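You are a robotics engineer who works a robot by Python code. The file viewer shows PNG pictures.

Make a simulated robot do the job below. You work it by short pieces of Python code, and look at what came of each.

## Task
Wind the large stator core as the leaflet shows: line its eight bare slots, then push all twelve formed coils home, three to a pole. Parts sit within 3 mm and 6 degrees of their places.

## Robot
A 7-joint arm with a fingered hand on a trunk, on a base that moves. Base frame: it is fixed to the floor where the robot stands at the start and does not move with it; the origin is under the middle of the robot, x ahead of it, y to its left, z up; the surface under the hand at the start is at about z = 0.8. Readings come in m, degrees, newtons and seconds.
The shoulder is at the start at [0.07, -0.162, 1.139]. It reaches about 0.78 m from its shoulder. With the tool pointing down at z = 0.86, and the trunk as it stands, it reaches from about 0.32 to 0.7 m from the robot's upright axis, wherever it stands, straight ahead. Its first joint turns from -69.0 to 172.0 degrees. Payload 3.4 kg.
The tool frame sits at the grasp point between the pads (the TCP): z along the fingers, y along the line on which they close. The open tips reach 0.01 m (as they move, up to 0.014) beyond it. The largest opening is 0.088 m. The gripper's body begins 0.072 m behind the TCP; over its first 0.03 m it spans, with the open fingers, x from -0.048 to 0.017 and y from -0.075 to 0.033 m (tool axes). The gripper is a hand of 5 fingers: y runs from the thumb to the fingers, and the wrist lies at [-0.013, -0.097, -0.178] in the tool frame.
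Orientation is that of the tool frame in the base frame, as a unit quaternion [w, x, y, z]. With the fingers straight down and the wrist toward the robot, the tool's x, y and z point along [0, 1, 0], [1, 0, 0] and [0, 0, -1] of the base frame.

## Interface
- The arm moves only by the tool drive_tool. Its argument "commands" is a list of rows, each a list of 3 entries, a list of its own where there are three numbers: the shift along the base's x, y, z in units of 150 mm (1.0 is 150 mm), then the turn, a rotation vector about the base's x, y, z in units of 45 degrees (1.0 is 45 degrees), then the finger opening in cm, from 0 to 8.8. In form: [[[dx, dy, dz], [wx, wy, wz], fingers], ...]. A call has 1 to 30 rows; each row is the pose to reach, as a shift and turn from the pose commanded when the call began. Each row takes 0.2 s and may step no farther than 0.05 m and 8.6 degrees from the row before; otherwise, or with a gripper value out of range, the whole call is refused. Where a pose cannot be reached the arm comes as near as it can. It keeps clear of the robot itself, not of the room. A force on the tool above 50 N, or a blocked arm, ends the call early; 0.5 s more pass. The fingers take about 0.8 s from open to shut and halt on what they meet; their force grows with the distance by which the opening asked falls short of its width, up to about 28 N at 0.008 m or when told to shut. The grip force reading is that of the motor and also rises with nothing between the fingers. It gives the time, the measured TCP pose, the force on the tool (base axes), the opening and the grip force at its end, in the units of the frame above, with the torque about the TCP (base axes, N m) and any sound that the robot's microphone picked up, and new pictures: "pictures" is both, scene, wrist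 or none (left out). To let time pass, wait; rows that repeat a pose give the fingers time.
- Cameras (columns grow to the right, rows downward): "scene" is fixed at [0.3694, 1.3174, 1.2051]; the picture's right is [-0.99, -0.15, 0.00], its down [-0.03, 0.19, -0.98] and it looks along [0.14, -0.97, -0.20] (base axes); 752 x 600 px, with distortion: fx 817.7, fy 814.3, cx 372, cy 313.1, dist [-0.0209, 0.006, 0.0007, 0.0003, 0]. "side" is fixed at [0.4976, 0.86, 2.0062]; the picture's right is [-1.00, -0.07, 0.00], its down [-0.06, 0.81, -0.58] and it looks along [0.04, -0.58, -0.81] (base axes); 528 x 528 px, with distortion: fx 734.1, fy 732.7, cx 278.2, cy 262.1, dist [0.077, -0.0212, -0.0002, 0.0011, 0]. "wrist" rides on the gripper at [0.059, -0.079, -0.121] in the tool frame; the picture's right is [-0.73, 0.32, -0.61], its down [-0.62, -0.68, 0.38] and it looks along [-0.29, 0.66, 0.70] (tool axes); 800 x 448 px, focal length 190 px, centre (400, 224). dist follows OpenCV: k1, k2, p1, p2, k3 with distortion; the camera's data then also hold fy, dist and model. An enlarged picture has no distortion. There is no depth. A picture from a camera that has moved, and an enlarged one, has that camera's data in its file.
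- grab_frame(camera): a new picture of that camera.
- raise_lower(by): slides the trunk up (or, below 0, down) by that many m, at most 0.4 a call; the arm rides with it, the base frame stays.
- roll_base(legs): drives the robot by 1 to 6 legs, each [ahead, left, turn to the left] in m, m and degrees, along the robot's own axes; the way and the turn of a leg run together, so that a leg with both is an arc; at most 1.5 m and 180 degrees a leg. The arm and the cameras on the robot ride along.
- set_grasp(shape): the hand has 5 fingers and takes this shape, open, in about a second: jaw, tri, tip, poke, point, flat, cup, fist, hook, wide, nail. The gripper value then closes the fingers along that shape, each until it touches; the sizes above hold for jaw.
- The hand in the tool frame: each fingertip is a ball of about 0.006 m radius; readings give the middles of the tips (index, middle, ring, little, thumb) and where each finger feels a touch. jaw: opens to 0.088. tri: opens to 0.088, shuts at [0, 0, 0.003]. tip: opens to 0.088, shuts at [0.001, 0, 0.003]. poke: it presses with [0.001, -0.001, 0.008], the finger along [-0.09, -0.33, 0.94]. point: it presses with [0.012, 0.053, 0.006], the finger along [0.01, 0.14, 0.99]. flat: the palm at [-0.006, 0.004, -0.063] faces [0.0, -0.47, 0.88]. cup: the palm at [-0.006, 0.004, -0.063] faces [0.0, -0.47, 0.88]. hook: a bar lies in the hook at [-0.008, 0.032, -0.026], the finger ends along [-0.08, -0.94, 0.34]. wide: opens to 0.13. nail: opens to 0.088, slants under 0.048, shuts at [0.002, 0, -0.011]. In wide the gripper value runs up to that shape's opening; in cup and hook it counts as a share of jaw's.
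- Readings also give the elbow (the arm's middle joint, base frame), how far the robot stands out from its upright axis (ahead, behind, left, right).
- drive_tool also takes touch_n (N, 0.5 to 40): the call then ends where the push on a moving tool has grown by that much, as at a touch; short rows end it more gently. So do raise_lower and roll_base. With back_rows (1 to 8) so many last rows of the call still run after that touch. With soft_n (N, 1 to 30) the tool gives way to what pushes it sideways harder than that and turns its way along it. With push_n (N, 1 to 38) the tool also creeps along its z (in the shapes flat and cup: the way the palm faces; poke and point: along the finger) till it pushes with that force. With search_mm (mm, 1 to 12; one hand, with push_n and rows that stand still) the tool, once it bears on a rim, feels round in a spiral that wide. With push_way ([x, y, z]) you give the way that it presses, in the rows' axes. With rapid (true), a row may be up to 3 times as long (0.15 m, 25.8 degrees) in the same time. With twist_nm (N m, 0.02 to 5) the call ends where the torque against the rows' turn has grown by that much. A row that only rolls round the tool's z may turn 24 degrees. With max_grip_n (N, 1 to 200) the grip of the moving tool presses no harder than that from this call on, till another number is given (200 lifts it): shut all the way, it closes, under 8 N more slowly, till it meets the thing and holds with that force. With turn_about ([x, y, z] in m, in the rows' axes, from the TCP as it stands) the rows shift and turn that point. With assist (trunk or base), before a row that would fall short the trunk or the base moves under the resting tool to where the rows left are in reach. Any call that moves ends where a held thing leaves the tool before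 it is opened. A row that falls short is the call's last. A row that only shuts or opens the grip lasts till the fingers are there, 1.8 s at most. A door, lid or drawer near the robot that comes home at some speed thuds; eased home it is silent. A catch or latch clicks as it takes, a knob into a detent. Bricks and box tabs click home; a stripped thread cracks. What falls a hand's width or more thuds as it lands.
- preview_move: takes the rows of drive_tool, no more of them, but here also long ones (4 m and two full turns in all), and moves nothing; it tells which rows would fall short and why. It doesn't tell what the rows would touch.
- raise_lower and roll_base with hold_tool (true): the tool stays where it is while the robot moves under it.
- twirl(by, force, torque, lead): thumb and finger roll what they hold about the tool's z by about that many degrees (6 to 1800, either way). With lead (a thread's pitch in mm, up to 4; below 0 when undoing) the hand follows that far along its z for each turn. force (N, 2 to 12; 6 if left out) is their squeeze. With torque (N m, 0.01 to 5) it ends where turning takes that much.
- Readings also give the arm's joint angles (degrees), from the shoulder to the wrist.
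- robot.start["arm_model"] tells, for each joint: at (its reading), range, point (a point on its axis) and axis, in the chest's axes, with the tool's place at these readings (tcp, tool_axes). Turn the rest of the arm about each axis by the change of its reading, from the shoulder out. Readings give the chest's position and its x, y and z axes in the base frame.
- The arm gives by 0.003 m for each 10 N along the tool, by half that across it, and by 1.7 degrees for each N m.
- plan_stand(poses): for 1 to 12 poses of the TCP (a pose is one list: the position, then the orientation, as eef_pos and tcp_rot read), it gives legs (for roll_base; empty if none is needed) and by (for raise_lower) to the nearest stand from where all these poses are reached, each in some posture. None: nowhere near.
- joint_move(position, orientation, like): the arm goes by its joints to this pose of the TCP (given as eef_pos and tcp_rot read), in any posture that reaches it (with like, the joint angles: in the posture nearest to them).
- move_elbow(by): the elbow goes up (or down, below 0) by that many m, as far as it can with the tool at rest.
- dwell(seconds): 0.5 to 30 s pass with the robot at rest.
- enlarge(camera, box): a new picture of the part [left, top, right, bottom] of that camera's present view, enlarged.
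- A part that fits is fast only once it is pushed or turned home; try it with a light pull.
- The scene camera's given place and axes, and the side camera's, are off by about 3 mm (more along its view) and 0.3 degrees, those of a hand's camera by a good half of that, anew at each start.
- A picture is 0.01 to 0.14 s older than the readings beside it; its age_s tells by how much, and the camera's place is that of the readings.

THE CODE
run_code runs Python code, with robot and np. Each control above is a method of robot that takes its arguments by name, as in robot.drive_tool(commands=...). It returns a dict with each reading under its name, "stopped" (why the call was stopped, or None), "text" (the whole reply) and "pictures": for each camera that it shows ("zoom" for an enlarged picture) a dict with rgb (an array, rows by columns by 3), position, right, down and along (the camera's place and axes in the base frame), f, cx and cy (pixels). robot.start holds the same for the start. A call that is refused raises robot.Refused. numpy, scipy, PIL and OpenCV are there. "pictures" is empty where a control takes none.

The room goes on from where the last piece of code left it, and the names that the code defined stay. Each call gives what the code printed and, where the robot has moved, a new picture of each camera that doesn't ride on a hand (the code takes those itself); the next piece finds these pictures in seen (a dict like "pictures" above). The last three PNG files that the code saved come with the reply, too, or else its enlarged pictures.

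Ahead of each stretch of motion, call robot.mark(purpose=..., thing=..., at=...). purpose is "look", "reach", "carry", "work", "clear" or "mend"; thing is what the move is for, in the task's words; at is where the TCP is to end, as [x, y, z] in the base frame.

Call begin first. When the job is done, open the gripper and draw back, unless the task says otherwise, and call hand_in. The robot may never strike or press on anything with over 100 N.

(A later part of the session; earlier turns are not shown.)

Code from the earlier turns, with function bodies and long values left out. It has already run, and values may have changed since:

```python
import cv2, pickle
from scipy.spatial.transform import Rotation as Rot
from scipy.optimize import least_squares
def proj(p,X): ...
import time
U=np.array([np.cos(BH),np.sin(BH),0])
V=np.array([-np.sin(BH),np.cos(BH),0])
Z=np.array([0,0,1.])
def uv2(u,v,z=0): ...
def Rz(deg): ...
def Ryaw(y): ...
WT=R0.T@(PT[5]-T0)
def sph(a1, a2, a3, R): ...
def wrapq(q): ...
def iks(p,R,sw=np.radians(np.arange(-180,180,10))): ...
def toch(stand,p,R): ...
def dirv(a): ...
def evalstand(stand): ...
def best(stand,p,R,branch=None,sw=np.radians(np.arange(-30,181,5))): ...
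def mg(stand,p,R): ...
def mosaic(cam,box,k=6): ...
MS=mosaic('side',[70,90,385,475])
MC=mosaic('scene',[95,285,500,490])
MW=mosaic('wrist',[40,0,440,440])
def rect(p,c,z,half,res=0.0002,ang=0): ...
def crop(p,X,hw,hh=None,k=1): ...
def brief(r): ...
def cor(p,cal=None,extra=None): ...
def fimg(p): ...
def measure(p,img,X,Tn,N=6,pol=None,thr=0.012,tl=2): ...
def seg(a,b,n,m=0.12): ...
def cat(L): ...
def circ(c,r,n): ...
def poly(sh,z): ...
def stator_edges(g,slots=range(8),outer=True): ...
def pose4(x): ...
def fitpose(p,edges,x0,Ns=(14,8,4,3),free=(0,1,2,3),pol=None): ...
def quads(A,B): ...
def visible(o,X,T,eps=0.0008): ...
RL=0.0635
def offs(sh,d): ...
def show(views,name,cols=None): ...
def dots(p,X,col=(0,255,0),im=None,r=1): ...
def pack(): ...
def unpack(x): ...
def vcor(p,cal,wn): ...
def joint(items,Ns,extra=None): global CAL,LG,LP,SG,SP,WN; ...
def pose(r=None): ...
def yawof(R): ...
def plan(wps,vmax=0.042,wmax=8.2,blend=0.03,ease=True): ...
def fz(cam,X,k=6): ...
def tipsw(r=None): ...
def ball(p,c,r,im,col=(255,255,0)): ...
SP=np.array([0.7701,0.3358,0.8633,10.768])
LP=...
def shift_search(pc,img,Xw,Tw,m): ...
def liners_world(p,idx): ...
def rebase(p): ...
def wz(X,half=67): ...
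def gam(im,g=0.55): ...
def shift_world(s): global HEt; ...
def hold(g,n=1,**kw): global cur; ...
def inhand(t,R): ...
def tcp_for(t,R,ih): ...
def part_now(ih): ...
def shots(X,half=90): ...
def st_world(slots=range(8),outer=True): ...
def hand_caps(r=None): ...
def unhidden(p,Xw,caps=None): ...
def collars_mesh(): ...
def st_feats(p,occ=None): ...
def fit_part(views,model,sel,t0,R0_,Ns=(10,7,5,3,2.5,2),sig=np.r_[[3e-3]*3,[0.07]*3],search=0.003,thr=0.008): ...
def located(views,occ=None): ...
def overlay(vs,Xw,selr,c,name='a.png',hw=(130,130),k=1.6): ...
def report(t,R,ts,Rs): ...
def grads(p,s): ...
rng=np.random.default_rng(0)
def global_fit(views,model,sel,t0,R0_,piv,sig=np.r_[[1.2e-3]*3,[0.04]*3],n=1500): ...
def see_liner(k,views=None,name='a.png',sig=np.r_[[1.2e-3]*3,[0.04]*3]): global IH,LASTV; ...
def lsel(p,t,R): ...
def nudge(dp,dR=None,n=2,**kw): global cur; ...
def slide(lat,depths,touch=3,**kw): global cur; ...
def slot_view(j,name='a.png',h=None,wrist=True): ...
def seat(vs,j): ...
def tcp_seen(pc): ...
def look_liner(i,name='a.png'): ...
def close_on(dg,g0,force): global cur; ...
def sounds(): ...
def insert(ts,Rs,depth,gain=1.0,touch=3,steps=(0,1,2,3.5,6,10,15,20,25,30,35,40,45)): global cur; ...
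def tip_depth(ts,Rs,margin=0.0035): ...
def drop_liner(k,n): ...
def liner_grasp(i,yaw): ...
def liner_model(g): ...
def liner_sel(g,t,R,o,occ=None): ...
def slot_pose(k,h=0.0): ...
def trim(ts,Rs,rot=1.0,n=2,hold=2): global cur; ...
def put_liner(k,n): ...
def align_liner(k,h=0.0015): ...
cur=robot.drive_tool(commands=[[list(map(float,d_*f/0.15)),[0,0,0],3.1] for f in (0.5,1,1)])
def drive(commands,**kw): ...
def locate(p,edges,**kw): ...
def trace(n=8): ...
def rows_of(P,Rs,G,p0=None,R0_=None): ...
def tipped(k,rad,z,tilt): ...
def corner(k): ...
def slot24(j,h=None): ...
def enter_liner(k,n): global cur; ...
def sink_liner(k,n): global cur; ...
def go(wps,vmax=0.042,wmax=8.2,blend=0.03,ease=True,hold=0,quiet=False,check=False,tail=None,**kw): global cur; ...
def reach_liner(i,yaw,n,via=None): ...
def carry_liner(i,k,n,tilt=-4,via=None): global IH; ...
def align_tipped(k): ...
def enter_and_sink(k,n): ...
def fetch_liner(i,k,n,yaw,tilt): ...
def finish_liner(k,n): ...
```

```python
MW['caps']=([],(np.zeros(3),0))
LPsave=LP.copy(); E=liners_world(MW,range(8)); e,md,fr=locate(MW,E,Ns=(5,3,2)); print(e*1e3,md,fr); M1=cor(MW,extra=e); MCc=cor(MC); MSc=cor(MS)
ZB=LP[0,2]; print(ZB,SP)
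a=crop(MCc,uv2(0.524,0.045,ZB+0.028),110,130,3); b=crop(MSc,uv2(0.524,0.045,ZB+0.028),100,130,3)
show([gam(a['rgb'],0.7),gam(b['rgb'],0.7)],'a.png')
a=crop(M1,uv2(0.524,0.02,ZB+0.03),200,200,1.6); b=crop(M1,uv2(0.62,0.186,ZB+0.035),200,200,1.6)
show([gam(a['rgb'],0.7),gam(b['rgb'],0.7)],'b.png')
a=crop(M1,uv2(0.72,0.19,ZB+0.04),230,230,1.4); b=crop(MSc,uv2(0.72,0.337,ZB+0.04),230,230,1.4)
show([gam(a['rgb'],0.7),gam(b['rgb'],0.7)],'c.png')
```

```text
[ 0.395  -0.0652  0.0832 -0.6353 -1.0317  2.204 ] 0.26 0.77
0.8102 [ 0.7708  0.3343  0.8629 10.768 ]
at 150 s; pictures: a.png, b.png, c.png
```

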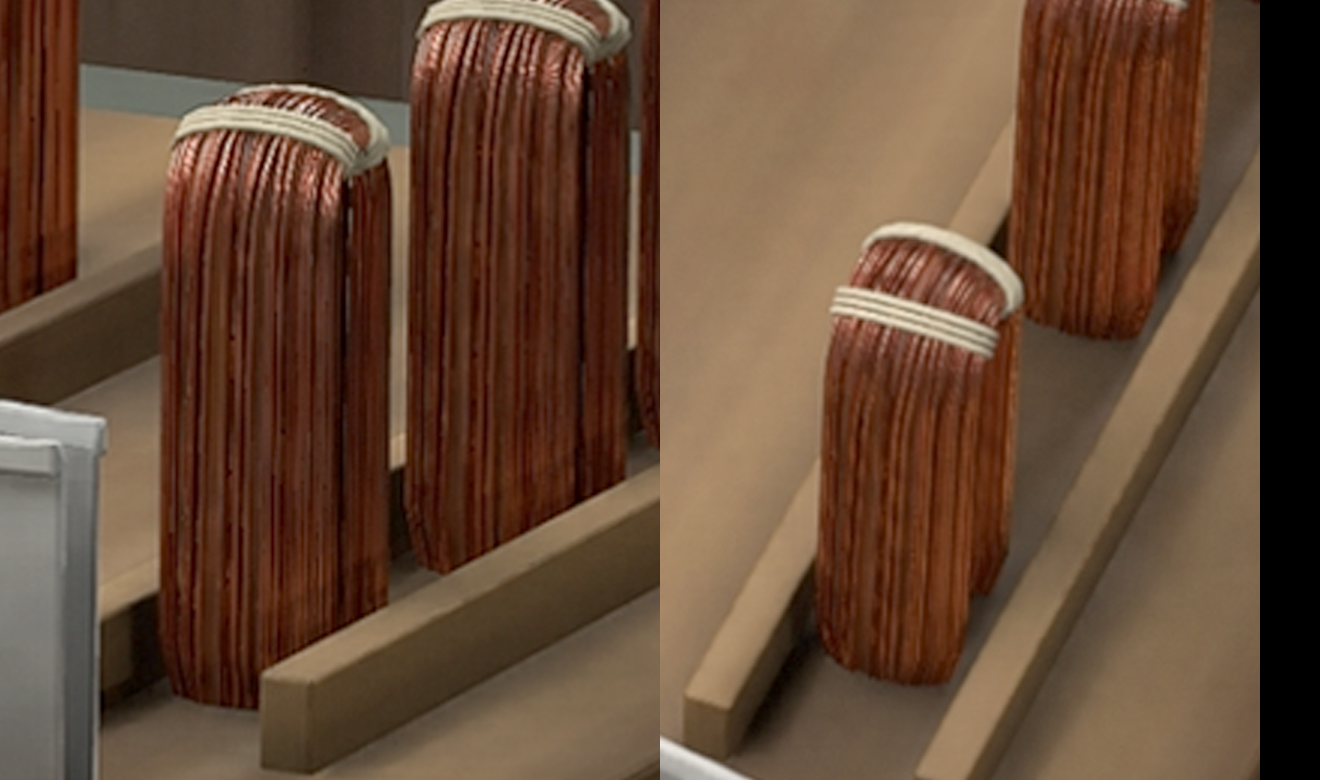

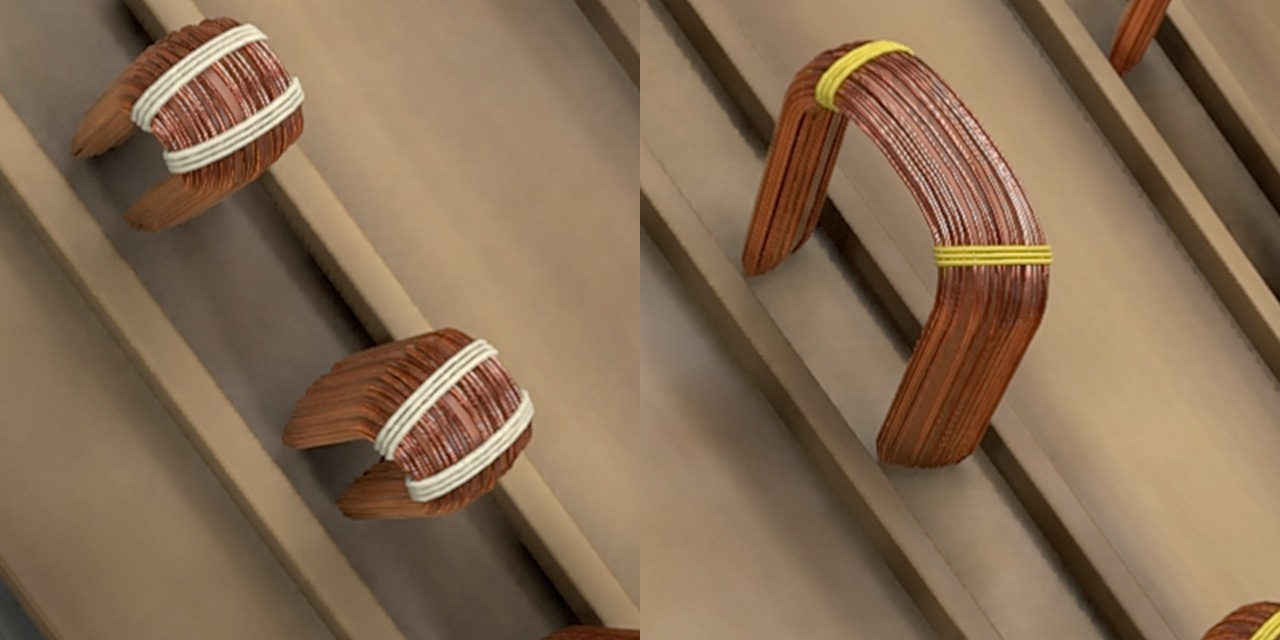

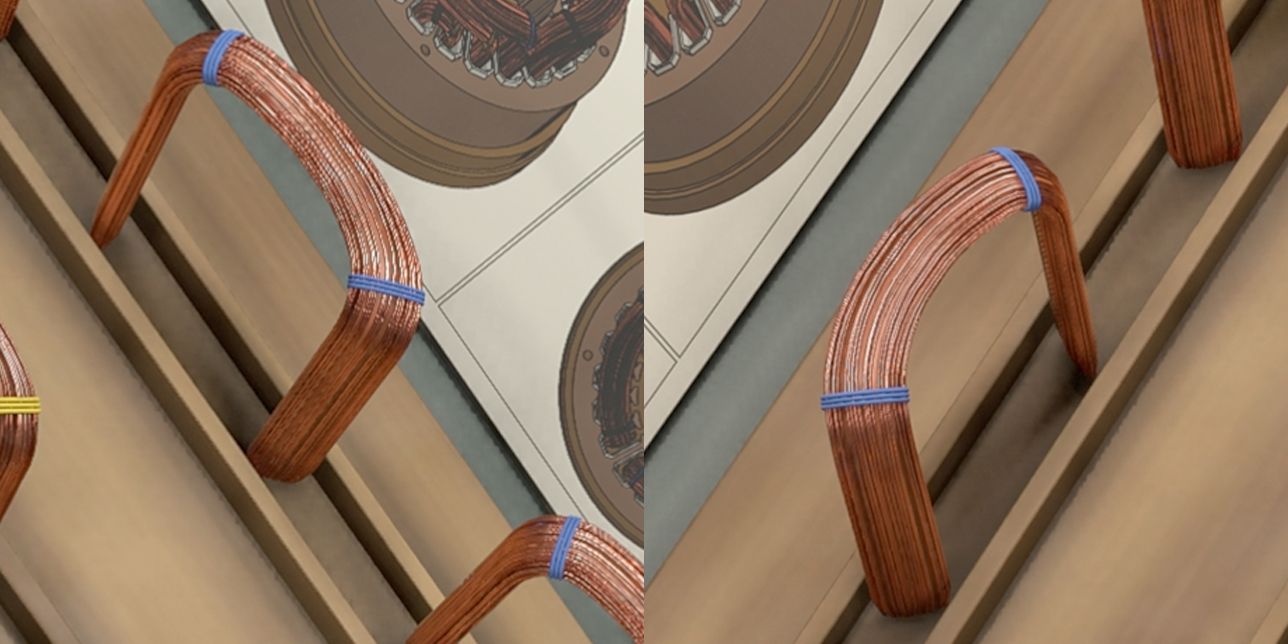

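```python
ALPHA={'s':7.5,'m':22.5,'L':37.5}
# Rc,a,b,Hc,rc,lt,ks,wedge
CG={'s':np.array([63.5,8.5,3.0,53,7.0,6,0.7,0.0]),'m':np.array([63.5,8.5,3.0,64,9.0,6,0.7,0.0]),'L':np.array([63.5,8.5,3.0,76,9.0,6,0.7,0.0])}
def csurf(g,al,sg,ph):
    """sg in -4..4: 0 crown's middle, 1 corner's start, 2 leg's top, 3 taper's start, 4 tip"""
    Rc,a,b,Hc,rc,lt,ks,wd=g; S=Rc*np.radians(al); rc=min(rc,S-0.05); sn=np.where(sg<0,-1,1); q=abs(sg)
    be=np.clip(q-1,0,1)*np.pi/2; s=np.clip(q,0,1)*(S-rc)+rc*np.sin(be)
    z=Hc-rc*(1-np.cos(be))-np.clip(q-2,0,1)*(Hc-rc-lt)-np.clip(q-3,0,1)*lt; k=1-(1-ks)*np.clip(q-3,0,1)**1.5
    c_,s_=np.cos(ph),np.sin(ph); cx=np.sign(c_)*abs(c_)**0.8; cy=np.sign(s_)*abs(s_)**0.8
    r=Rc+a*k*cx; o=b*k*cy*(1+wd*cx); th=sn*s/Rc; ot=sn*o*np.sin(be)
    return np.stack([r*np.cos(th)-ot*np.sin(th)-63.5,r*np.sin(th)+ot*np.cos(th),z+o*np.cos(be)],-1)*1e-3
def sgrid(sz):
    h=np.r_[np.linspace(0,1,{'s':1,'m':7,'L':12}[sz],endpoint=False)+0.5/{'s':1,'m':7,'L':12}[sz],np.linspace(1.1,1.9,5),np.linspace(2.02,2.98,20),3.2,3.45,3.7,3.93]
    return np.r_[-h[::-1],h]
def cmesh(sz,g=None,shrink=0.0):
    g=(CG[sz] if g is None else g).copy(); g[1:3]-=shrink
    h=np.r_[np.linspace(0,1,4),1.33,1.66,2,3,4]; sg=np.r_[-h[:0:-1],h]; ph=np.linspace(0,2*np.pi,9); P=csurf(g,ALPHA[sz],sg[:,None]+0*ph[None],ph[None]+0*sg[:,None])
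    return np.vstack([quads(P[i],P[i+1]) for i in range(len(sg)-1)])
def csil(sz,ol,g=None):
    """outline points (sg,ph), their tangents and outward normals as seen from ol (coil frame)"""
    g=CG[sz] if g is None else g; al=ALPHA[sz]; sg=sgrid(sz); ph=np.linspace(0,2*np.pi,49)+0.01; Sg,Ph=np.meshgrid(sg,ph,indexing='ij')
    def frame(Sg,Ph):
        P=csurf(g,al,Sg,Ph); ds=csurf(g,al,Sg+1e-3,Ph)-P; dp=csurf(g,al,Sg,Ph+1e-3)-P; n=np.cross(ds,dp); n/=np.linalg.norm(n,axis=-1,keepdims=True)+1e-20
        c=0.5*(P+csurf(g,al,Sg,Ph+np.pi)); n*=np.sign(((P-c)*n).sum(-1))[...,None]; return P,ds,dp,n
    P,ds,dp,n=frame(Sg,Ph); f=(n*(ol-P)).sum(-1); i,j=np.nonzero(f[:,:-1]*f[:,1:]<0)
    s1=sg[i]; p1=ph[j]+(ph[1]-ph[0])*f[i,j]/(f[i,j]-f[i,j+1]); P1,d1,_,n1=frame(s1,p1)
    pb=np.tile(np.radians([20,40,55,68,79,90,101,112,125,140,160,200,220,235,248,259,270,281,292,305,320,340]),2); sb=np.repeat([-3.998,3.998],len(pb)//2); P2,_,d2,n2=frame(sb,pb)
    v=ol-P2; v/=np.linalg.norm(v,axis=1)[:,None]; k=(n2*v).sum(1)>0.08
    S_,P_=np.r_[s1,sb[k]],np.r_[p1,pb[k]]; Xl=np.vstack([P1,P2[k]]); Tl=np.vstack([d1,d2[k]]); Tl/=np.linalg.norm(Tl,axis=1)[:,None]; Nl=np.vstack([n1,n2[k]*0.3-Z])
    # keep only true outline: nothing of the coil just outside of it
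    out=Xl+Nl/np.linalg.norm(Nl,axis=1)[:,None]*0.0009; far=ol+(out-ol)*3; ok=visible(ol,far,cmesh(sz,g),0)
    # tangents so that the left normal in the picture points outward
    sgn=np.sign((np.cross(Tl,Xl-ol)*Nl).sum(1)); return S_[ok],P_[ok],Xl[ok],(Tl*sgn[:,None])[ok]
def cimg(p):
    if 'cf' not in p:
        a=cv2.GaussianBlur(p['rgb'].astype(np.float32)/255,(0,0),0.7); r,g_,b=a[...,0],a[...,1],a[...,2]
        c=np.clip((r-g_)/(r+g_+0.03),0.02,0.36); p['cf']=np.dstack([0.2+1.3*c,0.2+1.3*c,0.2+0*c]).astype(np.float32)*(a.sum(-1,keepdims=True)>0.002)
    return p['cf']
CP={'s':[np.r_[uv2(0.524,v,ZB),-20.25] for v in (0.049,-0.009,-0.068,-0.126)],'m':[np.r_[uv2(0.624,v,ZB),-20.25] for v in (0.300,0.182,0.063,-0.057)],'L':[np.r_[uv2(0.728,v,ZB),-20.25] for v in (0.337,0.193,0.05,-0.093)]}
def cpts(p,sz,t,R,occ=None):
    S_,P_,Xl,Tl=csil(sz,R.T@(p['position']-t)); Xw=Xl@R.T+t; ok=np.ones(len(Xw),bool) if occ is None else visible(p['position'],Xw,occ,0)
    return S_[ok],P_[ok],Xl[ok],Tl[ok]
for p,f in ((M1,'a.png'),(MSc,'b.png')):
    im=p['rgb'].copy()
    for sz in CP:
        for x in CP[sz]:
            t,R=pose4(x); dots(p,cpts(p,sz,t,R)[2]@R.T+t,im=im,r=2)
    im=im[:1500] if f=='b.png' else im[300:,700:]
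    show([cv2.resize(im,None,fx=0.5,fy=0.5,interpolation=cv2.INTER_AREA)],f)
c=crop(MCc,uv2(0.62,0.25,ZB+0.04),450,250); show([(np.clip(cimg(c)[...,:1]*1.4-0.2,0,1)*255).astype(np.uint8).repeat(3,2)],'c.png')
```

```text
at 150 s; pictures: a.png, b.png, c.png
```

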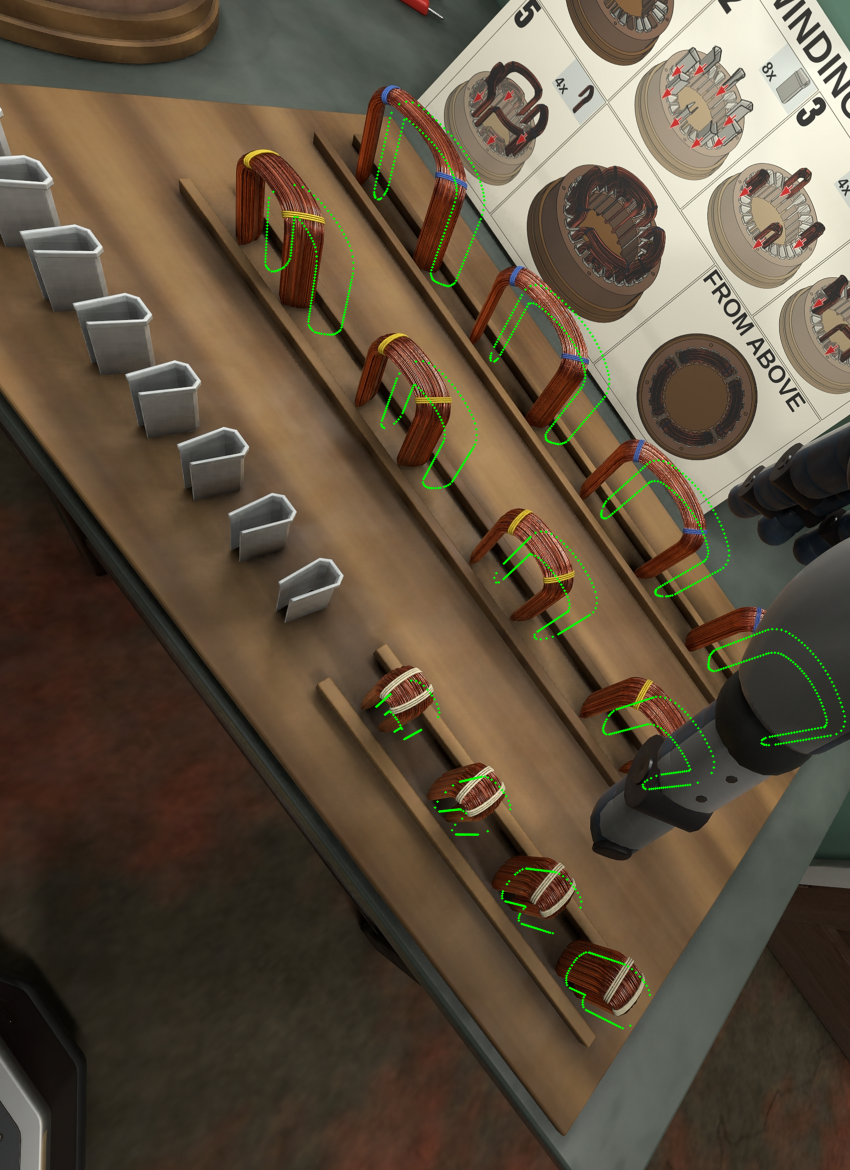

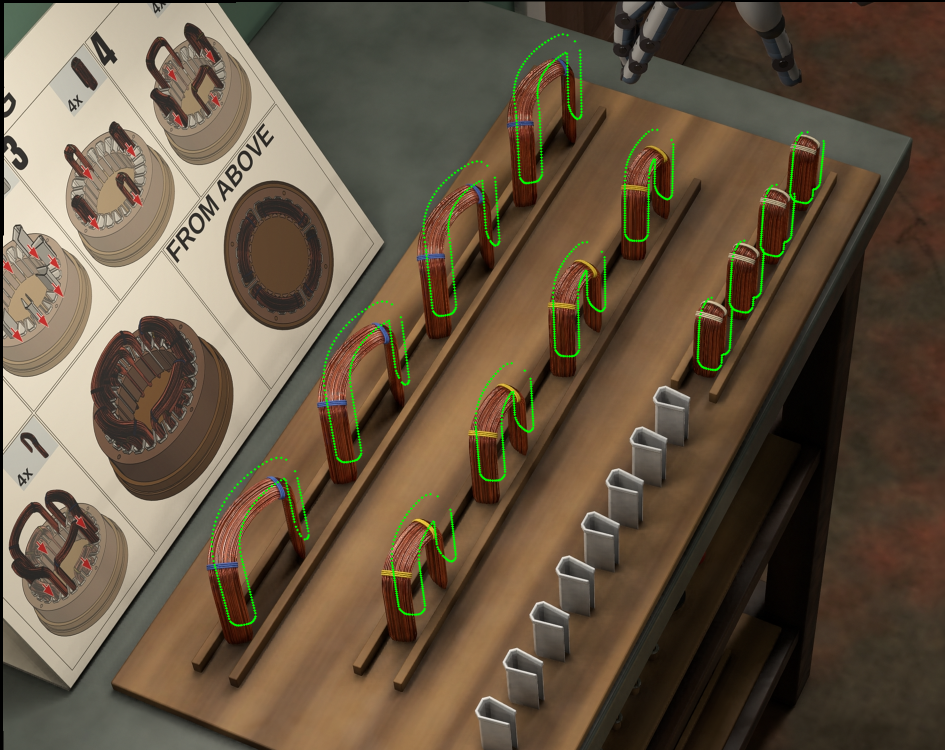

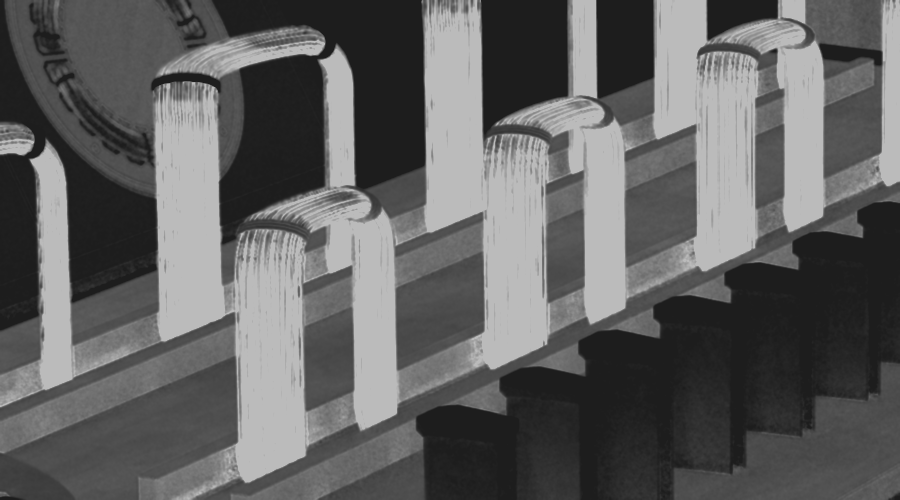

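```python
def cgrad(p,s):
    key='cg%.1f'%s
    if key not in p:
        b=cimg(p)[...,0]; gx=cv2.Sobel(b,cv2.CV_32F,1,0)/8; gy=cv2.Sobel(b,cv2.CV_32F,0,1)/8; m=np.hypot(gx,gy)+1e-6; w=np.clip((m-0.008)/0.04,0,1)/m
        p[key]=cv2.GaussianBlur(np.dstack([gx*w,gy*w]),(0,0),s)*(1+0.3*s)
    return p[key]
def cglobal(data,t0,R0_,piv,sig,n=1200,ss=(3.0,3.0,2.0,2.0,1.2,1.2,1.2,0.6,0.6)):
    """data: (picture, model points, tangents)"""
    c=t0+R0_@piv; D=[]
    for p,Xl,Tl in data:
        if len(Xl)<5: continue
        Xw=Xl@R0_.T+t0; uv=proj(p,Xw); tt=proj(p,Xw+1e-4*(Tl@R0_.T))-uv; tt/=np.linalg.norm(tt,axis=1)[:,None]; D.append((p,Xw-c,-np.c_[tt[:,1],-tt[:,0]]))
    def score(xs,s):
        Rm=Rot.from_rotvec(xs[:,3:]).as_matrix(); tot=-0.25*((xs/sig)**2).sum(1)
        for p,Xr,o in D:
            Q=np.einsum('nij,kj->nki',Rm,Xr)+c+xs[:,None,:3]; uv=proj(p,Q.reshape(-1,3)).reshape(len(xs),-1,2).astype(np.float32)
            g=cv2.remap(cgrad(p,s),uv[...,0],uv[...,1],cv2.INTER_LINEAR); tot+=np.clip((g*o[None]).sum(-1),0,None).sum(1)
        return tot
    xs=rng.normal(size=(n*4,6))*sig; sd_=sig*0.5
    for it,s in enumerate(ss):
        sc_=score(xs,s); top=xs[np.argsort(-sc_)[:max(50-6*it,8)]]
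        xs=np.vstack([top,top[rng.integers(len(top),size=n)]+rng.normal(size=(n,6))*sd_*rng.uniform(0.2,1,size=(n,1))]); sd_=sd_*0.68
    x=top[0]; Rd=Rot.from_rotvec(x[3:]).as_matrix(); return c+x[:3]+Rd@(t0-c),Rd@R0_,x,sc_.max(),sum(len(d[1]) for d in D)
for sz,dv in (('s',0.004),('m',0.017),('L',0.018)):
    for x in CP[sz]: x[:3]+=dv*V
VS=[M1,MCc,MSc]
for sz in CP:
    for i,x in enumerate(CP[sz]):
        t,R=pose4(x); data=[(p,*cpts(p,sz,t,R)[2:]) for p in VS]
        t,R,dx,s_,n_=cglobal(data,t,R,np.zeros(3),np.r_[3e-3,3e-3,1e-5,1e-5,1e-5,0.01],n=400); x[:3]=t; x[3]=np.degrees(np.arctan2(R[1,0],R[0,0])); print(sz,i,(dx[:2]*1e3).round(1),round(s_),n_)
def all_mesh(skip):
    return np.vstack([cmesh(sz)@pose4(x)[1].T+x[:3] for sz in CP for i,x in enumerate(CP[sz]) if (sz,i)!=skip and CP[sz][i] is not None])
def fit_shape(sz,Ns):
    for N in Ns:
        obs=[]
        for i,x in enumerate(CP[sz]):
            t,R=pose4(x); occ=all_mesh((sz,i))
            for p in VS:
                S_,P_,Xl,Tl=cpts(p,sz,t,R,occ); m,n,ok=measure(p,cimg(p),Xl@R.T+t,Tl@R.T,N,pol=-1,thr=0.02)
                if p is MCc: ok&=Xl[:,2]>0.012
                obs.append((i,p,S_[ok],P_[ok],m[ok],n[ok]))
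        g0=CG[sz].copy(); fs=max(N/5,0.7)
        def res(y):
            o=[]
            for i,p,S_,P_,m,n in obs:
                R=Rz(y[8+3*i+2]); r=((proj(p,csurf(y[:8],ALPHA[sz],S_,P_)@R.T+np.r_[y[8+3*i:10+3*i]*1e-3,ZB])-m)*n).sum(1); o.append(np.sign(r)*fs*np.sqrt(np.log1p((r/fs)**2)))
            return np.concatenate(o+[(y[:8]-g0)/np.array([0.01 if sz=='s' else 0.3,1,1,3,2,2,0.1,0.2]),(y[10::3]+20.25)/1.0])
        y0=np.r_[g0,np.concatenate([[x[0]*1e3,x[1]*1e3,x[3]] for x in CP[sz]])]; s=least_squares(res,y0,max_nfev=10); CG[sz]=s.x[:8].copy()
        for i,x in enumerate(CP[sz]): x[:2]=s.x[8+3*i:10+3*i]*1e-3; x[3]=s.x[10+3*i]
    print(sz,CG[sz].round(2),'inliers',(abs(s.fun)<0.8).mean().round(2),[(round(x[:3]@U,4),round(x[:3]@V,4),round(x[3],1)) for x in CP[sz]])
for sz in ('m','L','s'): fit_shape(sz,(9,6,4,3))
ims=[]
for sz,i in (('s',0),('m',1),('L',1)):
    t,R=pose4(CP[sz][i])
    for p in VS:
        hw={'s':125,'m':165,'L':200}[sz]; q=crop(p,t+CG[sz][3]*0.0005*Z,hw,hw,200/hw); ims.append(dots(q,cpts(p,sz,t,R)[2]@R.T+t,im=gam(q['rgb'],0.7)))
show(ims,'a.png',3)
```

```text
s 0 [1.9 3.9] 160 233
s 1 [1.7 3.1] 160 239
s 2 [2.  4.8] 156 238
s 3 [1.7 5. ] 176 242
m 0 [-3.  5.] 256 448
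m 1 [-4.   3.4] 265 442
m 2 [-4.8  3. ] 280 439
m 3 [-5.3  3.6] 257 436
L 0 [-6.  -2.8] 324 523
L 1 [-5.2  1.5] 339 527
L 2 [-4.7  4.6] 382 531
L 3 [-4.2  8.1] 304 530
m [63.45  8.83  2.84 66.92 12.15  6.39  0.79  0.05] inliers 0.86 [(np.float64(0.6196), np.float64(0.3208), np.float64(-20.4)), (np.float64(0.6192), np.float64(0.2009), np.float64(-20.3)), (np.float64(0.6187), np.float64(0.0808), np.float64(-20.4)), (np.float64(0.6183), np.float64(-0.0388), np.float64(-20.2))]
L [63.36  8.92  3.24 76.31 13.83  6.1   0.74  0.06] inliers 0.88 [(np.float64(0.7231), np.float64(0.3503), np.float64(-20.1)), (np.float64(0.7225), np.float64(0.2105), np.float64(-20.1)), (np.float64(0.722), np.float64(0.0707), np.float64(-20.0)), (np.float64(0.7214), np.float64(-0.069), np.float64(-20.2))]
s [63.5   8.57  3.45 54.93  6.31  2.74  0.81 -0.28] inliers 0.78 [(np.float64(0.525), np.float64(0.0563), np.float64(-18.8)), (np.float64(0.5249), np.float64(-0.0017), np.float64(-17.8)), (np.float64(0.5247), np.float64(-0.0596), np.float64(-18.0)), (np.float64(0.5245), np.float64(-0.1178), np.float64(-18.8))]
at 150 s; pictures: a.png
```

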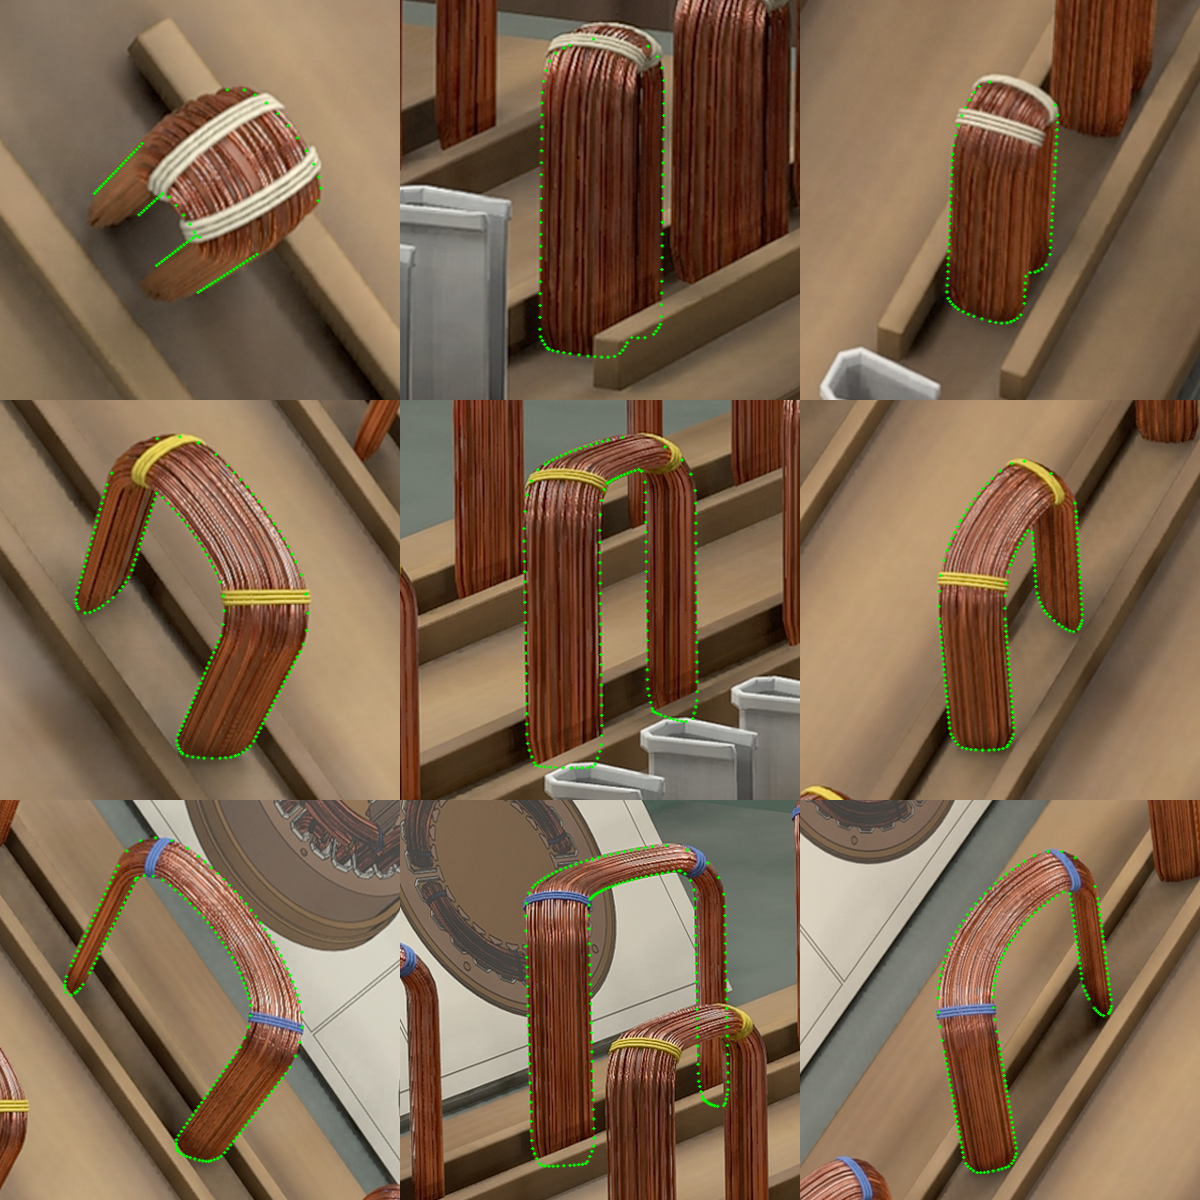

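```python
for sz in ('m','L'): CG[sz][[0,1,2,5,6,7]]=[63.45,8.87,3.0,6.2,0.76,0.05]
CG['s']=np.array([63.45,8.87,3.0,57.0,8.2,6.2,0.76,0.05])
for x in CP['s']: x[3]=-20.25
def refit(sz,Ns=(5,4,3),free=(3,4)):
    free=list(free)
    for N in Ns:
        obs=[]
        for i,x in enumerate(CP[sz]):
            t,R=pose4(x); occ=all_mesh((sz,i))
            for p in VS:
                S_,P_,Xl,Tl=cpts(p,sz,t,R,occ); m,n,ok=measure(p,cimg(p),Xl@R.T+t,Tl@R.T,N,pol=-1,thr=0.02)
                if p is MCc: ok&=Xl[:,2]>0.012
                if sz=='s' and p is not M1: ok&=abs(S_)>1.6
                obs.append((i,p,S_[ok],P_[ok],m[ok],n[ok]))
        g0=CG[sz].copy(); k=len(free)
        def res(y):
            o=[]; g=g0.copy(); g[free]=y[:k]
            for i,p,S_,P_,m,n in obs:
                R=Rz(y[k+3*i+2]); r=((proj(p,csurf(g,ALPHA[sz],S_,P_)@R.T+np.r_[y[k+3*i:k+2+3*i]*1e-3,ZB])-m)*n).sum(1); o.append(np.sign(r)*0.7*np.sqrt(np.log1p((r/0.7)**2)))
            return np.concatenate(o+[(y[:k]-g0[free])/1.0,(y[k+2::3]+20.25)/0.5])
        s=least_squares(res,np.r_[g0[free],np.concatenate([[x[0]*1e3,x[1]*1e3,x[3]] for x in CP[sz]])],max_nfev=10); CG[sz][free]=s.x[:k]
        for i,x in enumerate(CP[sz]): x[:2]=s.x[k+3*i:k+2+3*i]*1e-3; x[3]=s.x[k+2+3*i]
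    print(sz,CG[sz].round(2),(abs(s.fun)<0.8).mean().round(2),[np.round([x[:3]@U,x[:3]@V,x[3]],4).tolist() for x in CP[sz]])
for sz in CP: refit(sz)
ims=[]
for p in VS:
    t,R=pose4(CP['s'][0]); q=crop(p,t+0.03*Z,125,125,1.6); ims.append(dots(q,cpts(p,'s',t,R)[2]@R.T+t,im=gam(q['rgb'],0.7)))
show(ims,'a.png',3)
POLE={a:SP[3]+90*k for k,a in enumerate((11,101,191,-79))}; POLE[-79]-=360
def pole_pose(a,h=0.0): return SP[:3]+RL*dirv(POLE[a])+h*Z,Rz(POLE[a])
def pv(seq,label=''):
    P=[];Rs=[];p0,R0_=pose(); y0=yawof(R0_) if label=='' or True else 0
    tx=robot.preview_move(commands=rows_seq(seq))['text']; print(label,tx.split('\nfingertips')[0])
def rows_seq(seq):
    p0,R0_=pose(); y0=yawof(R0_); out=[]; tl=Rot.from_matrix(Ryaw(y0)@R0_.T).as_rotvec()
    P=[];Rs=[];yp=y0
    for p,y in seq:
        n=max(1,int(np.ceil(abs(y-yp)/100))); pp=P[-1] if P else p0
        for f in np.arange(1,n+1)/n: P.append(pp+(p-pp)*f); Rs.append(Ryaw(yp+(y-yp)*f))
        yp=y
    return rows_of(P,Rs,[3]*len(P))
def gp(sz,i,up=0): return CP[sz][i][:3]+(CG[sz][3]*1e-3+0.003+up)*Z
def pp_(sz,a,h): return pole_pose(a,h)[0]+(CG[sz][3]*1e-3+0.003)*Z
p0=pose()[0]; y0=yawof(pose()[1]); print(y0)
base=[(np.r_[p0[:2],0.93],y0),(gp('s',0,0.06),-20),(gp('s',0),-20),(gp('s',0,0.07),-20)]
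pv(base,'to s1')
for a in (11,101,191,-79): pv(base+[(pp_('s',a,0.02),a),(pp_('s',a,-0.042),a)],'pole %d'%a)
```

```text
s [63.45  8.87  3.   55.21  7.77  6.2   0.76  0.05] 0.67 [[0.5248, 0.0563, -19.3932], [0.5244, -0.0014, -19.3241], [0.5243, -0.0593, -18.378], [0.5242, -0.1173, -17.9493]]
m [63.45  8.87  3.   66.85 12.26  6.2   0.76  0.05] 0.85 [[0.6196, 0.3208, -20.3604], [0.6192, 0.2009, -20.3045], [0.6187, 0.0809, -20.3758], [0.6183, -0.0388, -20.0281]]
L [63.45  8.87  3.   76.2  13.75  6.2   0.76  0.05] 0.84 [[0.723, 0.3502, -20.2118], [0.7224, 0.2106, -19.9727], [0.7219, 0.0707, -19.9736], [0.7213, -0.069, -20.0936]]
122.6632554862912
to s1 would fall short: row 3 (row 3: joint 1 at its end (1 is at the shoulder); short by 0.136 m and 39.0 degrees; another posture of the arm reaches the last pose; with assist the robot looks for a place from which the rows are in reach)
pole 11 would fall short: row 3 (row 3: joint 1 at its end (1 is at the shoulder); short by 0.136 m and 39.0 degrees; another posture of the arm reaches the last pose; with assist the robot looks for a place from which the rows are in reach)
pole 101 would fall short: row 3 (row 3: joint 1 at its end (1 is at the shoulder); short by 0.136 m and 39.0 degrees; another posture of the arm reaches the last pose; with assist the robot looks for a place from which the rows are in reach)
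pole 191 would fall short: row 3 (row 3: joint 1 at its end (1 is at the shoulder); short by 0.136 m and 39.0 degrees; another posture of the arm reaches the last pose; with assist the robot looks for a place from which the rows are in reach)
pole -79 would fall short: row 3, 6, 7 (row 3: joint 1 at its end (1 is at the shoulder); short by 0.136 m and 39.0 degrees; another posture of the arm reaches the last pose; with assist the robot looks for a place from which the rows are in reach)
at 150 s; pictures: scene, side, a.png
```

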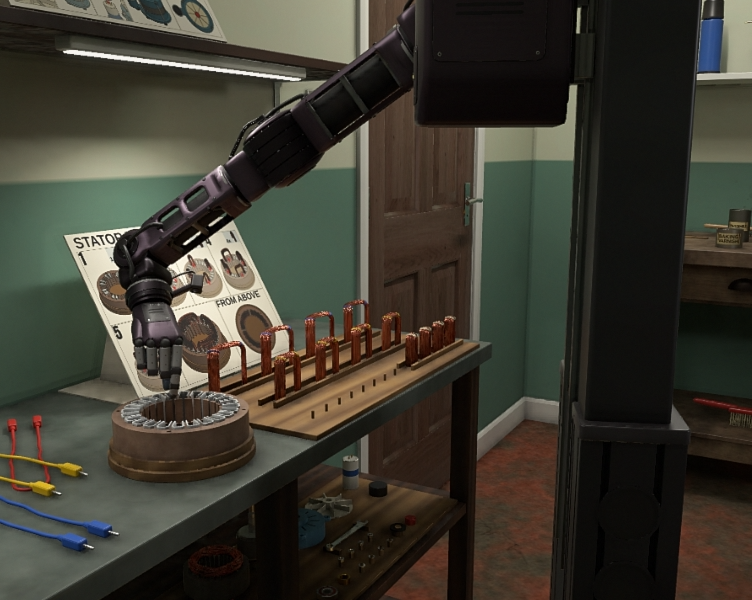

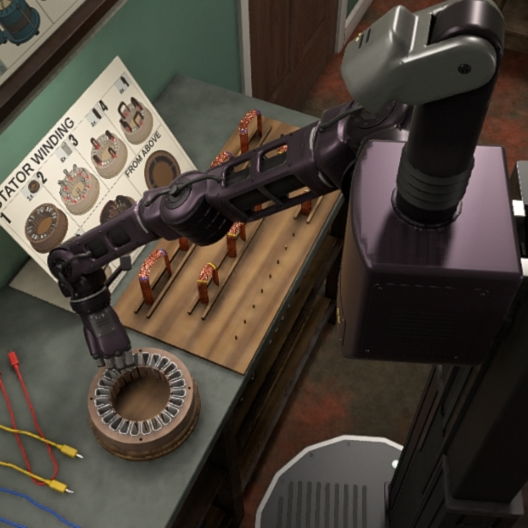

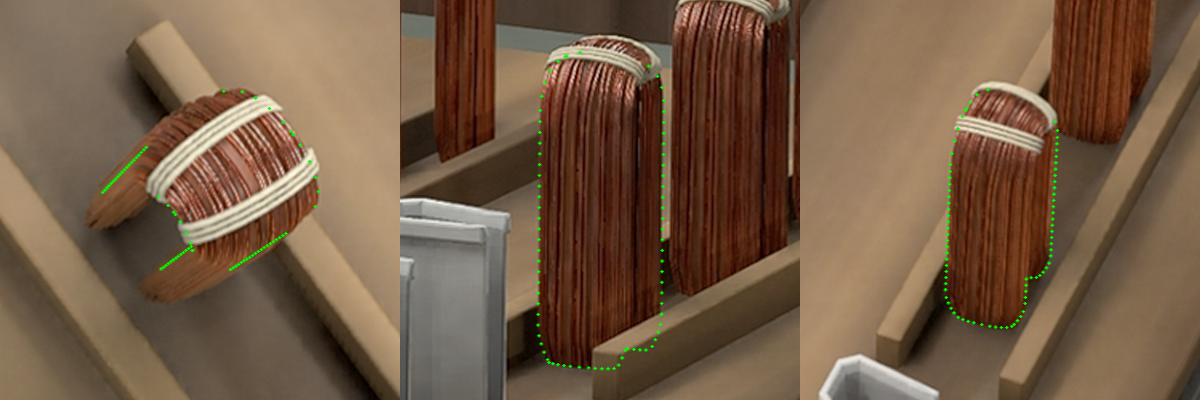

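```python
CG['s'][3:5]=[57.3,7.6]
for x in CP['s']: x[3]=-20.25
def Rtilt(y,tx=0,ty=0): return Ryaw(y)@Rot.from_euler('xy',[tx,ty],degrees=True).as_matrix()
def bst(z,p,R,xy=(0.338,0.378),h=-0.1):
    r_=[a for a in iks(*toch((xy[0],xy[1],h,z),p,R),sw=np.radians(np.arange(-60,150,4))) if a[2][5]<0 and a[2][2]<0]
    return max(r_,key=lambda a:a[0]) if r_ else None
def f_(b): return '  --' if b is None else '%4d'%b[0]
print('wrist offset for tx=+8',Rtilt(0,8)@WT,Ryaw(0)@WT)
for z in (1.2,1.25,1.3,1.376,1.44):
    print(z,'picks',''.join(f_(bst(z,gp(sz,i),Ryaw(-20))) for sz in 'smL' for i in range(4)),'| poles',' '.join(''.join(f_(bst(z,pp_('m',a,h),Ryaw(a))) for h in (0.03,-0.042)) for a in (11,101,191,-79)),
      '| -79 tilted',''.join(f_(bst(z,pp_('m',-79,0),Rtilt(-79,tx,ty))) for tx,ty in ((8,0),(-8,0),(0,15),(0,-15))))
for a in (191,-79):
    b=bst(1.376,pp_('m',a,0),Ryaw(a)); print(a,b[1],np.degrees(b[2]).round(),b[3])
for i in range(2):
    for b in [a for a in iks(*toch((0.338,0.378,-0.1,1.376),gp('s',i,0.05),Ryaw(-20)),sw=np.radians(np.arange(30,150,15))) if a[2][5]<0 and a[2][2]<0]: print(i,round(b[1]),np.degrees(b[2]).round())
```

```text
wrist offset for tx=+8 [-0.0711 -0.0125  0.1896] [-0.0968 -0.0125  0.1778]
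1.2 picks   26  27  35  35   5  15  34  39  21  33  49  27 | poles   23  23   37  39    7  10    5   2 | -79 tilted    8   1   2   1
1.25 picks   21  16  30  32  12  21  40  45  25  39  54  32 | poles   23  24   37  39    8  10    3   1 | -79 tilted    5   0   3   1
1.3 picks    7   8  27  35  19  29  29  15  29  46  63  -- | poles   24  27   40  42   10  11    1   1 | -79 tilted    4  --   3   2
1.376 picks    9  14  38  --  27  44  37  41  35  55  55  -- | poles   27  33   42  42   11  11    1   4 | -79 tilted    6   0   2   3
1.44 picks   14  32  --  --  39  54  48  --  42  62  26  -- | poles   32  41   42  36   11   8    4   9 | -79 tilted    9   2   1   4
191 56.0 [  79.    8. -133.   73.  124.  -70. -141.] [ 0.3681 -0.1831 -0.0794]
-79 52.0 [  82.    7. -138.   85.   74.  -76.  170.] [ 0.3722 -0.1763 -0.0643]
0 90 [ 126.  145. -143.   96.   65.  -30.  -15.]
1 75 [ 120.  134. -147.   82.   97.  -21.  -37.]
1 90 [ 127.  141. -140.   82.   86.  -32.  -37.]
at 150 s; pictures: none, as the robot has not moved
```

```python
SWF=np.radians(np.arange(-60,150,5))
def both(stand,p,R):
    r_=[a for a in iks(*toch(stand,p,R),sw=SWF) if a[2][2]<np.radians(20) and a[2][1]<np.radians(115)]
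    return [max([a for a in r_ if np.sign(a[2][5])==s],key=lambda a:a[0],default=None) for s in (-1,1)]
def g_(b): return '/'.join('--' if x is None else '%2d'%x[0] for x in b)
t0_=time.time()
for (h,v,z) in [(0,0.47,1.25),(0,0.47,1.376),(0,0.47,1.44),(0,0.35,1.3),(0,0.6,1.376),(-15,0.55,1.376),(20,0.47,1.376),(20,0.35,1.376),(20,0.25,1.3),(35,0.25,1.3),(35,0.35,1.35),(35,0.5,1.35),(50,0.4,1.35),(50,0.2,1.3)]:
    p=uv2(0.188,v); S_=(p[0],p[1],h,z)
    print(h,v,z,'\n  in ',' '.join(g_(both(S_,pp_('m',a,0),Ryaw(a))) for a in (11,101,191,-79)),' out',' '.join(g_(both(S_,pp_('m',a,0),Ryaw(a+180))) for a in (191,-79)),
      '\n  -20',' | '.join(' '.join(g_(both(S_,gp(sz,i,0.02),Ryaw(-20))) for i in range(4)) for sz in 'smL'),'\n  160',' | '.join(' '.join(g_(both(S_,gp(sz,i,0.02),Ryaw(160))) for i in range(2)) for sz in 'smL'))
print(time.time()-t0_)
```

```text
0 0.47 1.25 
  in  22/20 39/38  9/ 9  2/ 4  out  6/ 5 32/32 
  -20 15/32 14/38 31/41 33/33 |  9/ 0 18/ 3 37/35 43/44 | 23/13 36/23 52/42 38/38 
  160 --/16  8/13 |  5/ 5  1/ 1 | --/-- --/--
0 0.47 1.376 
  in  29/ 5 42/42 11/11  2/ 5  out 12/-- 36/36 
  -20  6/45  9/46 34/43 --/-- | 24/-- 40/ 9 31/35 42/49 | 33/-- 53/13 61/47 --/-- 
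  160  0/17 12/14 | 14/14  5/10 | --/-- --/--
0 0.47 1.44 
  in  35/-- 41/41 11/11  6/ 7  out 22/-- 35/37 
  -20 23/50 28/49 --/-- --/-- | 35/-- 52/11 45/49 --/-- | 40/-- 59/12 39/39 --/-- 
  160 10/17 --/-- | 10/14 --/10 | --/-- --/--
0 0.35 1.3 
  in  27/25 30/30  1/ 1  4/ 4  out 13/13 37/37 
  -20 19/18 25/28 13/39  8/45 |  6/ 1 17/-- 26/11 40/32 | 19/13 30/ 6 45/21 59/-- 
  160 10/10  5/ 5 | 12/12 11/11 | --/-- --/--
0 0.6 1.376 
  in  34/ 1 40/40 13/13  1/ 4  out 18/-- 32/32 
  -20 39/42 --/-- --/-- --/-- | 41/10 29/40 43/44 --/-- | 51/11 63/40 --/-- --/-- 
  160 --/-- --/-- |  4/11  2/ 2 | --/-- --/--
-15 0.55 1.376 
  in  33/ 5 36/36  8/ 8  6/ 6  out 21/-- 29/29 
  -20 38/67 46/50 --/-- --/-- | 37/-- 53/19 63/61 --/-- | 42/ 6 59/30 --/-- --/-- 
  160 --/-- --/-- |  5/ 7  0/ 0 | --/-- --/--
20 0.47 1.376 
  in  25/-- 49/45 15/15 --/ 4  out 13/-- 42/45 
  -20 13/21 21/21 22/22 --/-- | 26/ 0 11/21 12/34 30/30 | 35/-- 25/12 34/53 --/-- 
  160 12/28 14/16 | 18/20  5/19 |  1/ 3 --/--
20 0.35 1.376 
  in  26/12 47/44 11/11  1/ 4  out  8/ 1 44/44 
  -20  7/20  0/20 12/21 22/22 | 15/-- 26/ 0 11/21 12/34 | 23/-- 38/-- 19/17 44/50 
  160 11/31  2/31 | 21/21 18/20 |  1/ 1 --/ 3
20 0.25 1.3 
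  in  25/25 39/39 --/--  1/ 1  out 12/12 40/40 
  -20  1/ 1 13/15  1/17  2/15 |  1/ 1  4/-- 15/ 2 18/27 | 14/14 20/ 2 32/-- 26/35 
  160 25/25 20/34 | 17/17 15/15 | --/--  4/ 4
35 0.25 1.3 
  in  23/23 46/34  8/ 8  2/ 2  out  9/ 9 44/44 
  -20 --/-- --/-- --/-- --/-- | --/--  9/-- 12/13 11/20 | 12/10 25/-- 24/15 26/37 
  160 18/35  8/42 | 20/20 14/14 |  6/ 6  5/ 5
35 0.35 1.35 
  in  22/ 7 50/35 16/16 --/ 3  out  2/-- 46/48 
  -20  1/ 7  8/ 8  9/ 9 10/10 | 15/-- --/--  2/19 19/19 | 23/-- 21/ 2 12/34 31/31 
  160 --/-- --/39 | 24/24 17/25 |  8/ 8  2/ 7
35 0.5 1.35 
  in  25/-- 35/35 17/17 --/ 0  out  7/-- 30/46 
  -20 11/11 12/12 --/-- --/-- | --/--  9/19 18/18 --/-- | 15/ 3 14/30 31/31 --/-- 
  160 15/20 --/-- |  9/25  7/23 |  1/ 7 --/--
50 0.4 1.35 
  in  22/-- 38/38 20/20 --/ 2  out  9/-- 22/46 
  -20  4/ 4  2/ 2  4/ 4 --/-- |  0/ 3  9/11 12/12  8/ 8 |  7/--  7/ 7 22/22 --/-- 
  160 23/29 17/18 |  5/28 --/29 |  6/12  2/ 3
50 0.2 1.3 
  in  23/23 46/36  8/ 8  1/ 1  out  8/ 8 45/48 
  -20 --/-- --/-- --/-- --/-- | --/--  5/--  1/ 9  3/ 3 | 13/11 24/-- 13/15  1/ 1 
  160  7/34  8/40 | 21/21 28/34 |  6/ 6  8/ 8
6.197756052017212
at 150 s; pictures: none, as the robot has not moved
```

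```python
def rows_seq(seq):
    p0,R0_=pose(); yp=yawof(R0_); P=[];Rs=[]
    for p,y in seq:
        n=max(1,int(np.ceil(abs(y-yp)/150))); pp=P[-1] if P else p0
        for f in np.arange(1,n+1)/n: P.append(pp+(p-pp)*f); Rs.append(Ryaw(yp+(y-yp)*f))
        yp=y
    return rows_of(P,Rs,[3]*len(P))
def pick(sz,i,y): return [(gp(sz,i,0.06),y),(gp(sz,i),y),(gp(sz,i,0.075),y)]
def place(sz,a,y): return [(pp_(sz,a,0.022),y),(pp_(sz,a,-0.043),y),(pp_(sz,a,0.0),y)]
def pv(seq,label=''):
    try: tx=robot.preview_move(commands=rows_seq(seq))['text']
    except Exception as ex: tx=str(ex)
    print(label,len(seq),'|',tx.split('\nfingertips')[0][:230])
s0=[(np.r_[p0[:2],0.93],y0)]
A=s0+pick('s',0,160)+place('s',-79,101); pv(A,'s1@160 -> -79 out')
pv(A+pick('s',1,160)+place('s',191,11),'then s2@160 -> 191 out')
pv(A+pick('s',1,-20)+place('s',191,191),'then s2@-20 -> 191 in')
pv(A+pick('s',1,-20)+place('s',11,11),'then s2@-20 -> 11')
pv(A+pick('s',2,-20)+place('s',11,11),'then s3@-20 -> 11')
pv(A+pick('s',2,-20)+place('s',191,191),'then s3@-20 -> 191')
pv(A+pick('s',1,340)+place('s',191,191),'then s2@340 -> 191')
B=s0+pick('s',0,160)+place('s',191,11); pv(B,'s1@160 -> 191 out')
pv(B+pick('s',1,160)+place('s',-79,101),'then s2@160 -> -79 out')
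```

```text
s1@160 -> -79 out 7 | every row is in reach
then s2@160 -> 191 out 13 | every row is in reach
then s2@-20 -> 191 in 13 | would fall short: row 11, 12, 13, 14 (row 11: joint 1 at its end (1 is at the shoulder); short by 0.047 m and 18.0 degrees; another posture of the arm reaches the last pose; with assist the robot looks for a place from which the r
then s2@-20 -> 11 13 | would fall short: row 11, 12, 13 (row 11: joint 5 at its end (1 is at the shoulder); short by 0.371 m and 19.0 degrees; another posture of the arm reaches the last pose; with assist the robot looks for a place from which the rows 
then s3@-20 -> 11 13 | would fall short: row 11, 12, 13 (row 11: joint 3, 5 at its end (1 is at the shoulder); short by 0.307 m and 14.0 degrees; another posture of the arm reaches the last pose; with assist the robot looks for a place from which the ro
then s3@-20 -> 191 13 | every row is in reach
then s2@340 -> 191 13 | would fall short: row 9, 10, 11, 12 (row 9: joint 5 at its end (1 is at the shoulder); short by 0.134 m and 59.0 degrees; another posture of the arm reaches the last pose; with assist the robot looks for a place from which the row
s1@160 -> 191 out 7 | would fall short: row 5, 6, 7 (row 5: joint 5, 7 at its end (1 is at the shoulder); short by 0.047 m and 14.0 degrees; another posture of the arm reaches the last pose; with assist the robot looks for a place from which the rows a
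then s2@160 -> -79 out 13 | would fall short: row 5, 6, 7, 8 (row 5: joint 5, 7 at its end (1 is at the shoulder); short by 0.047 m and 14.0 degrees; another posture of the arm reaches the last pose; with assist the robot looks for a place from which the row
at 150 s; pictures: scene, side
```

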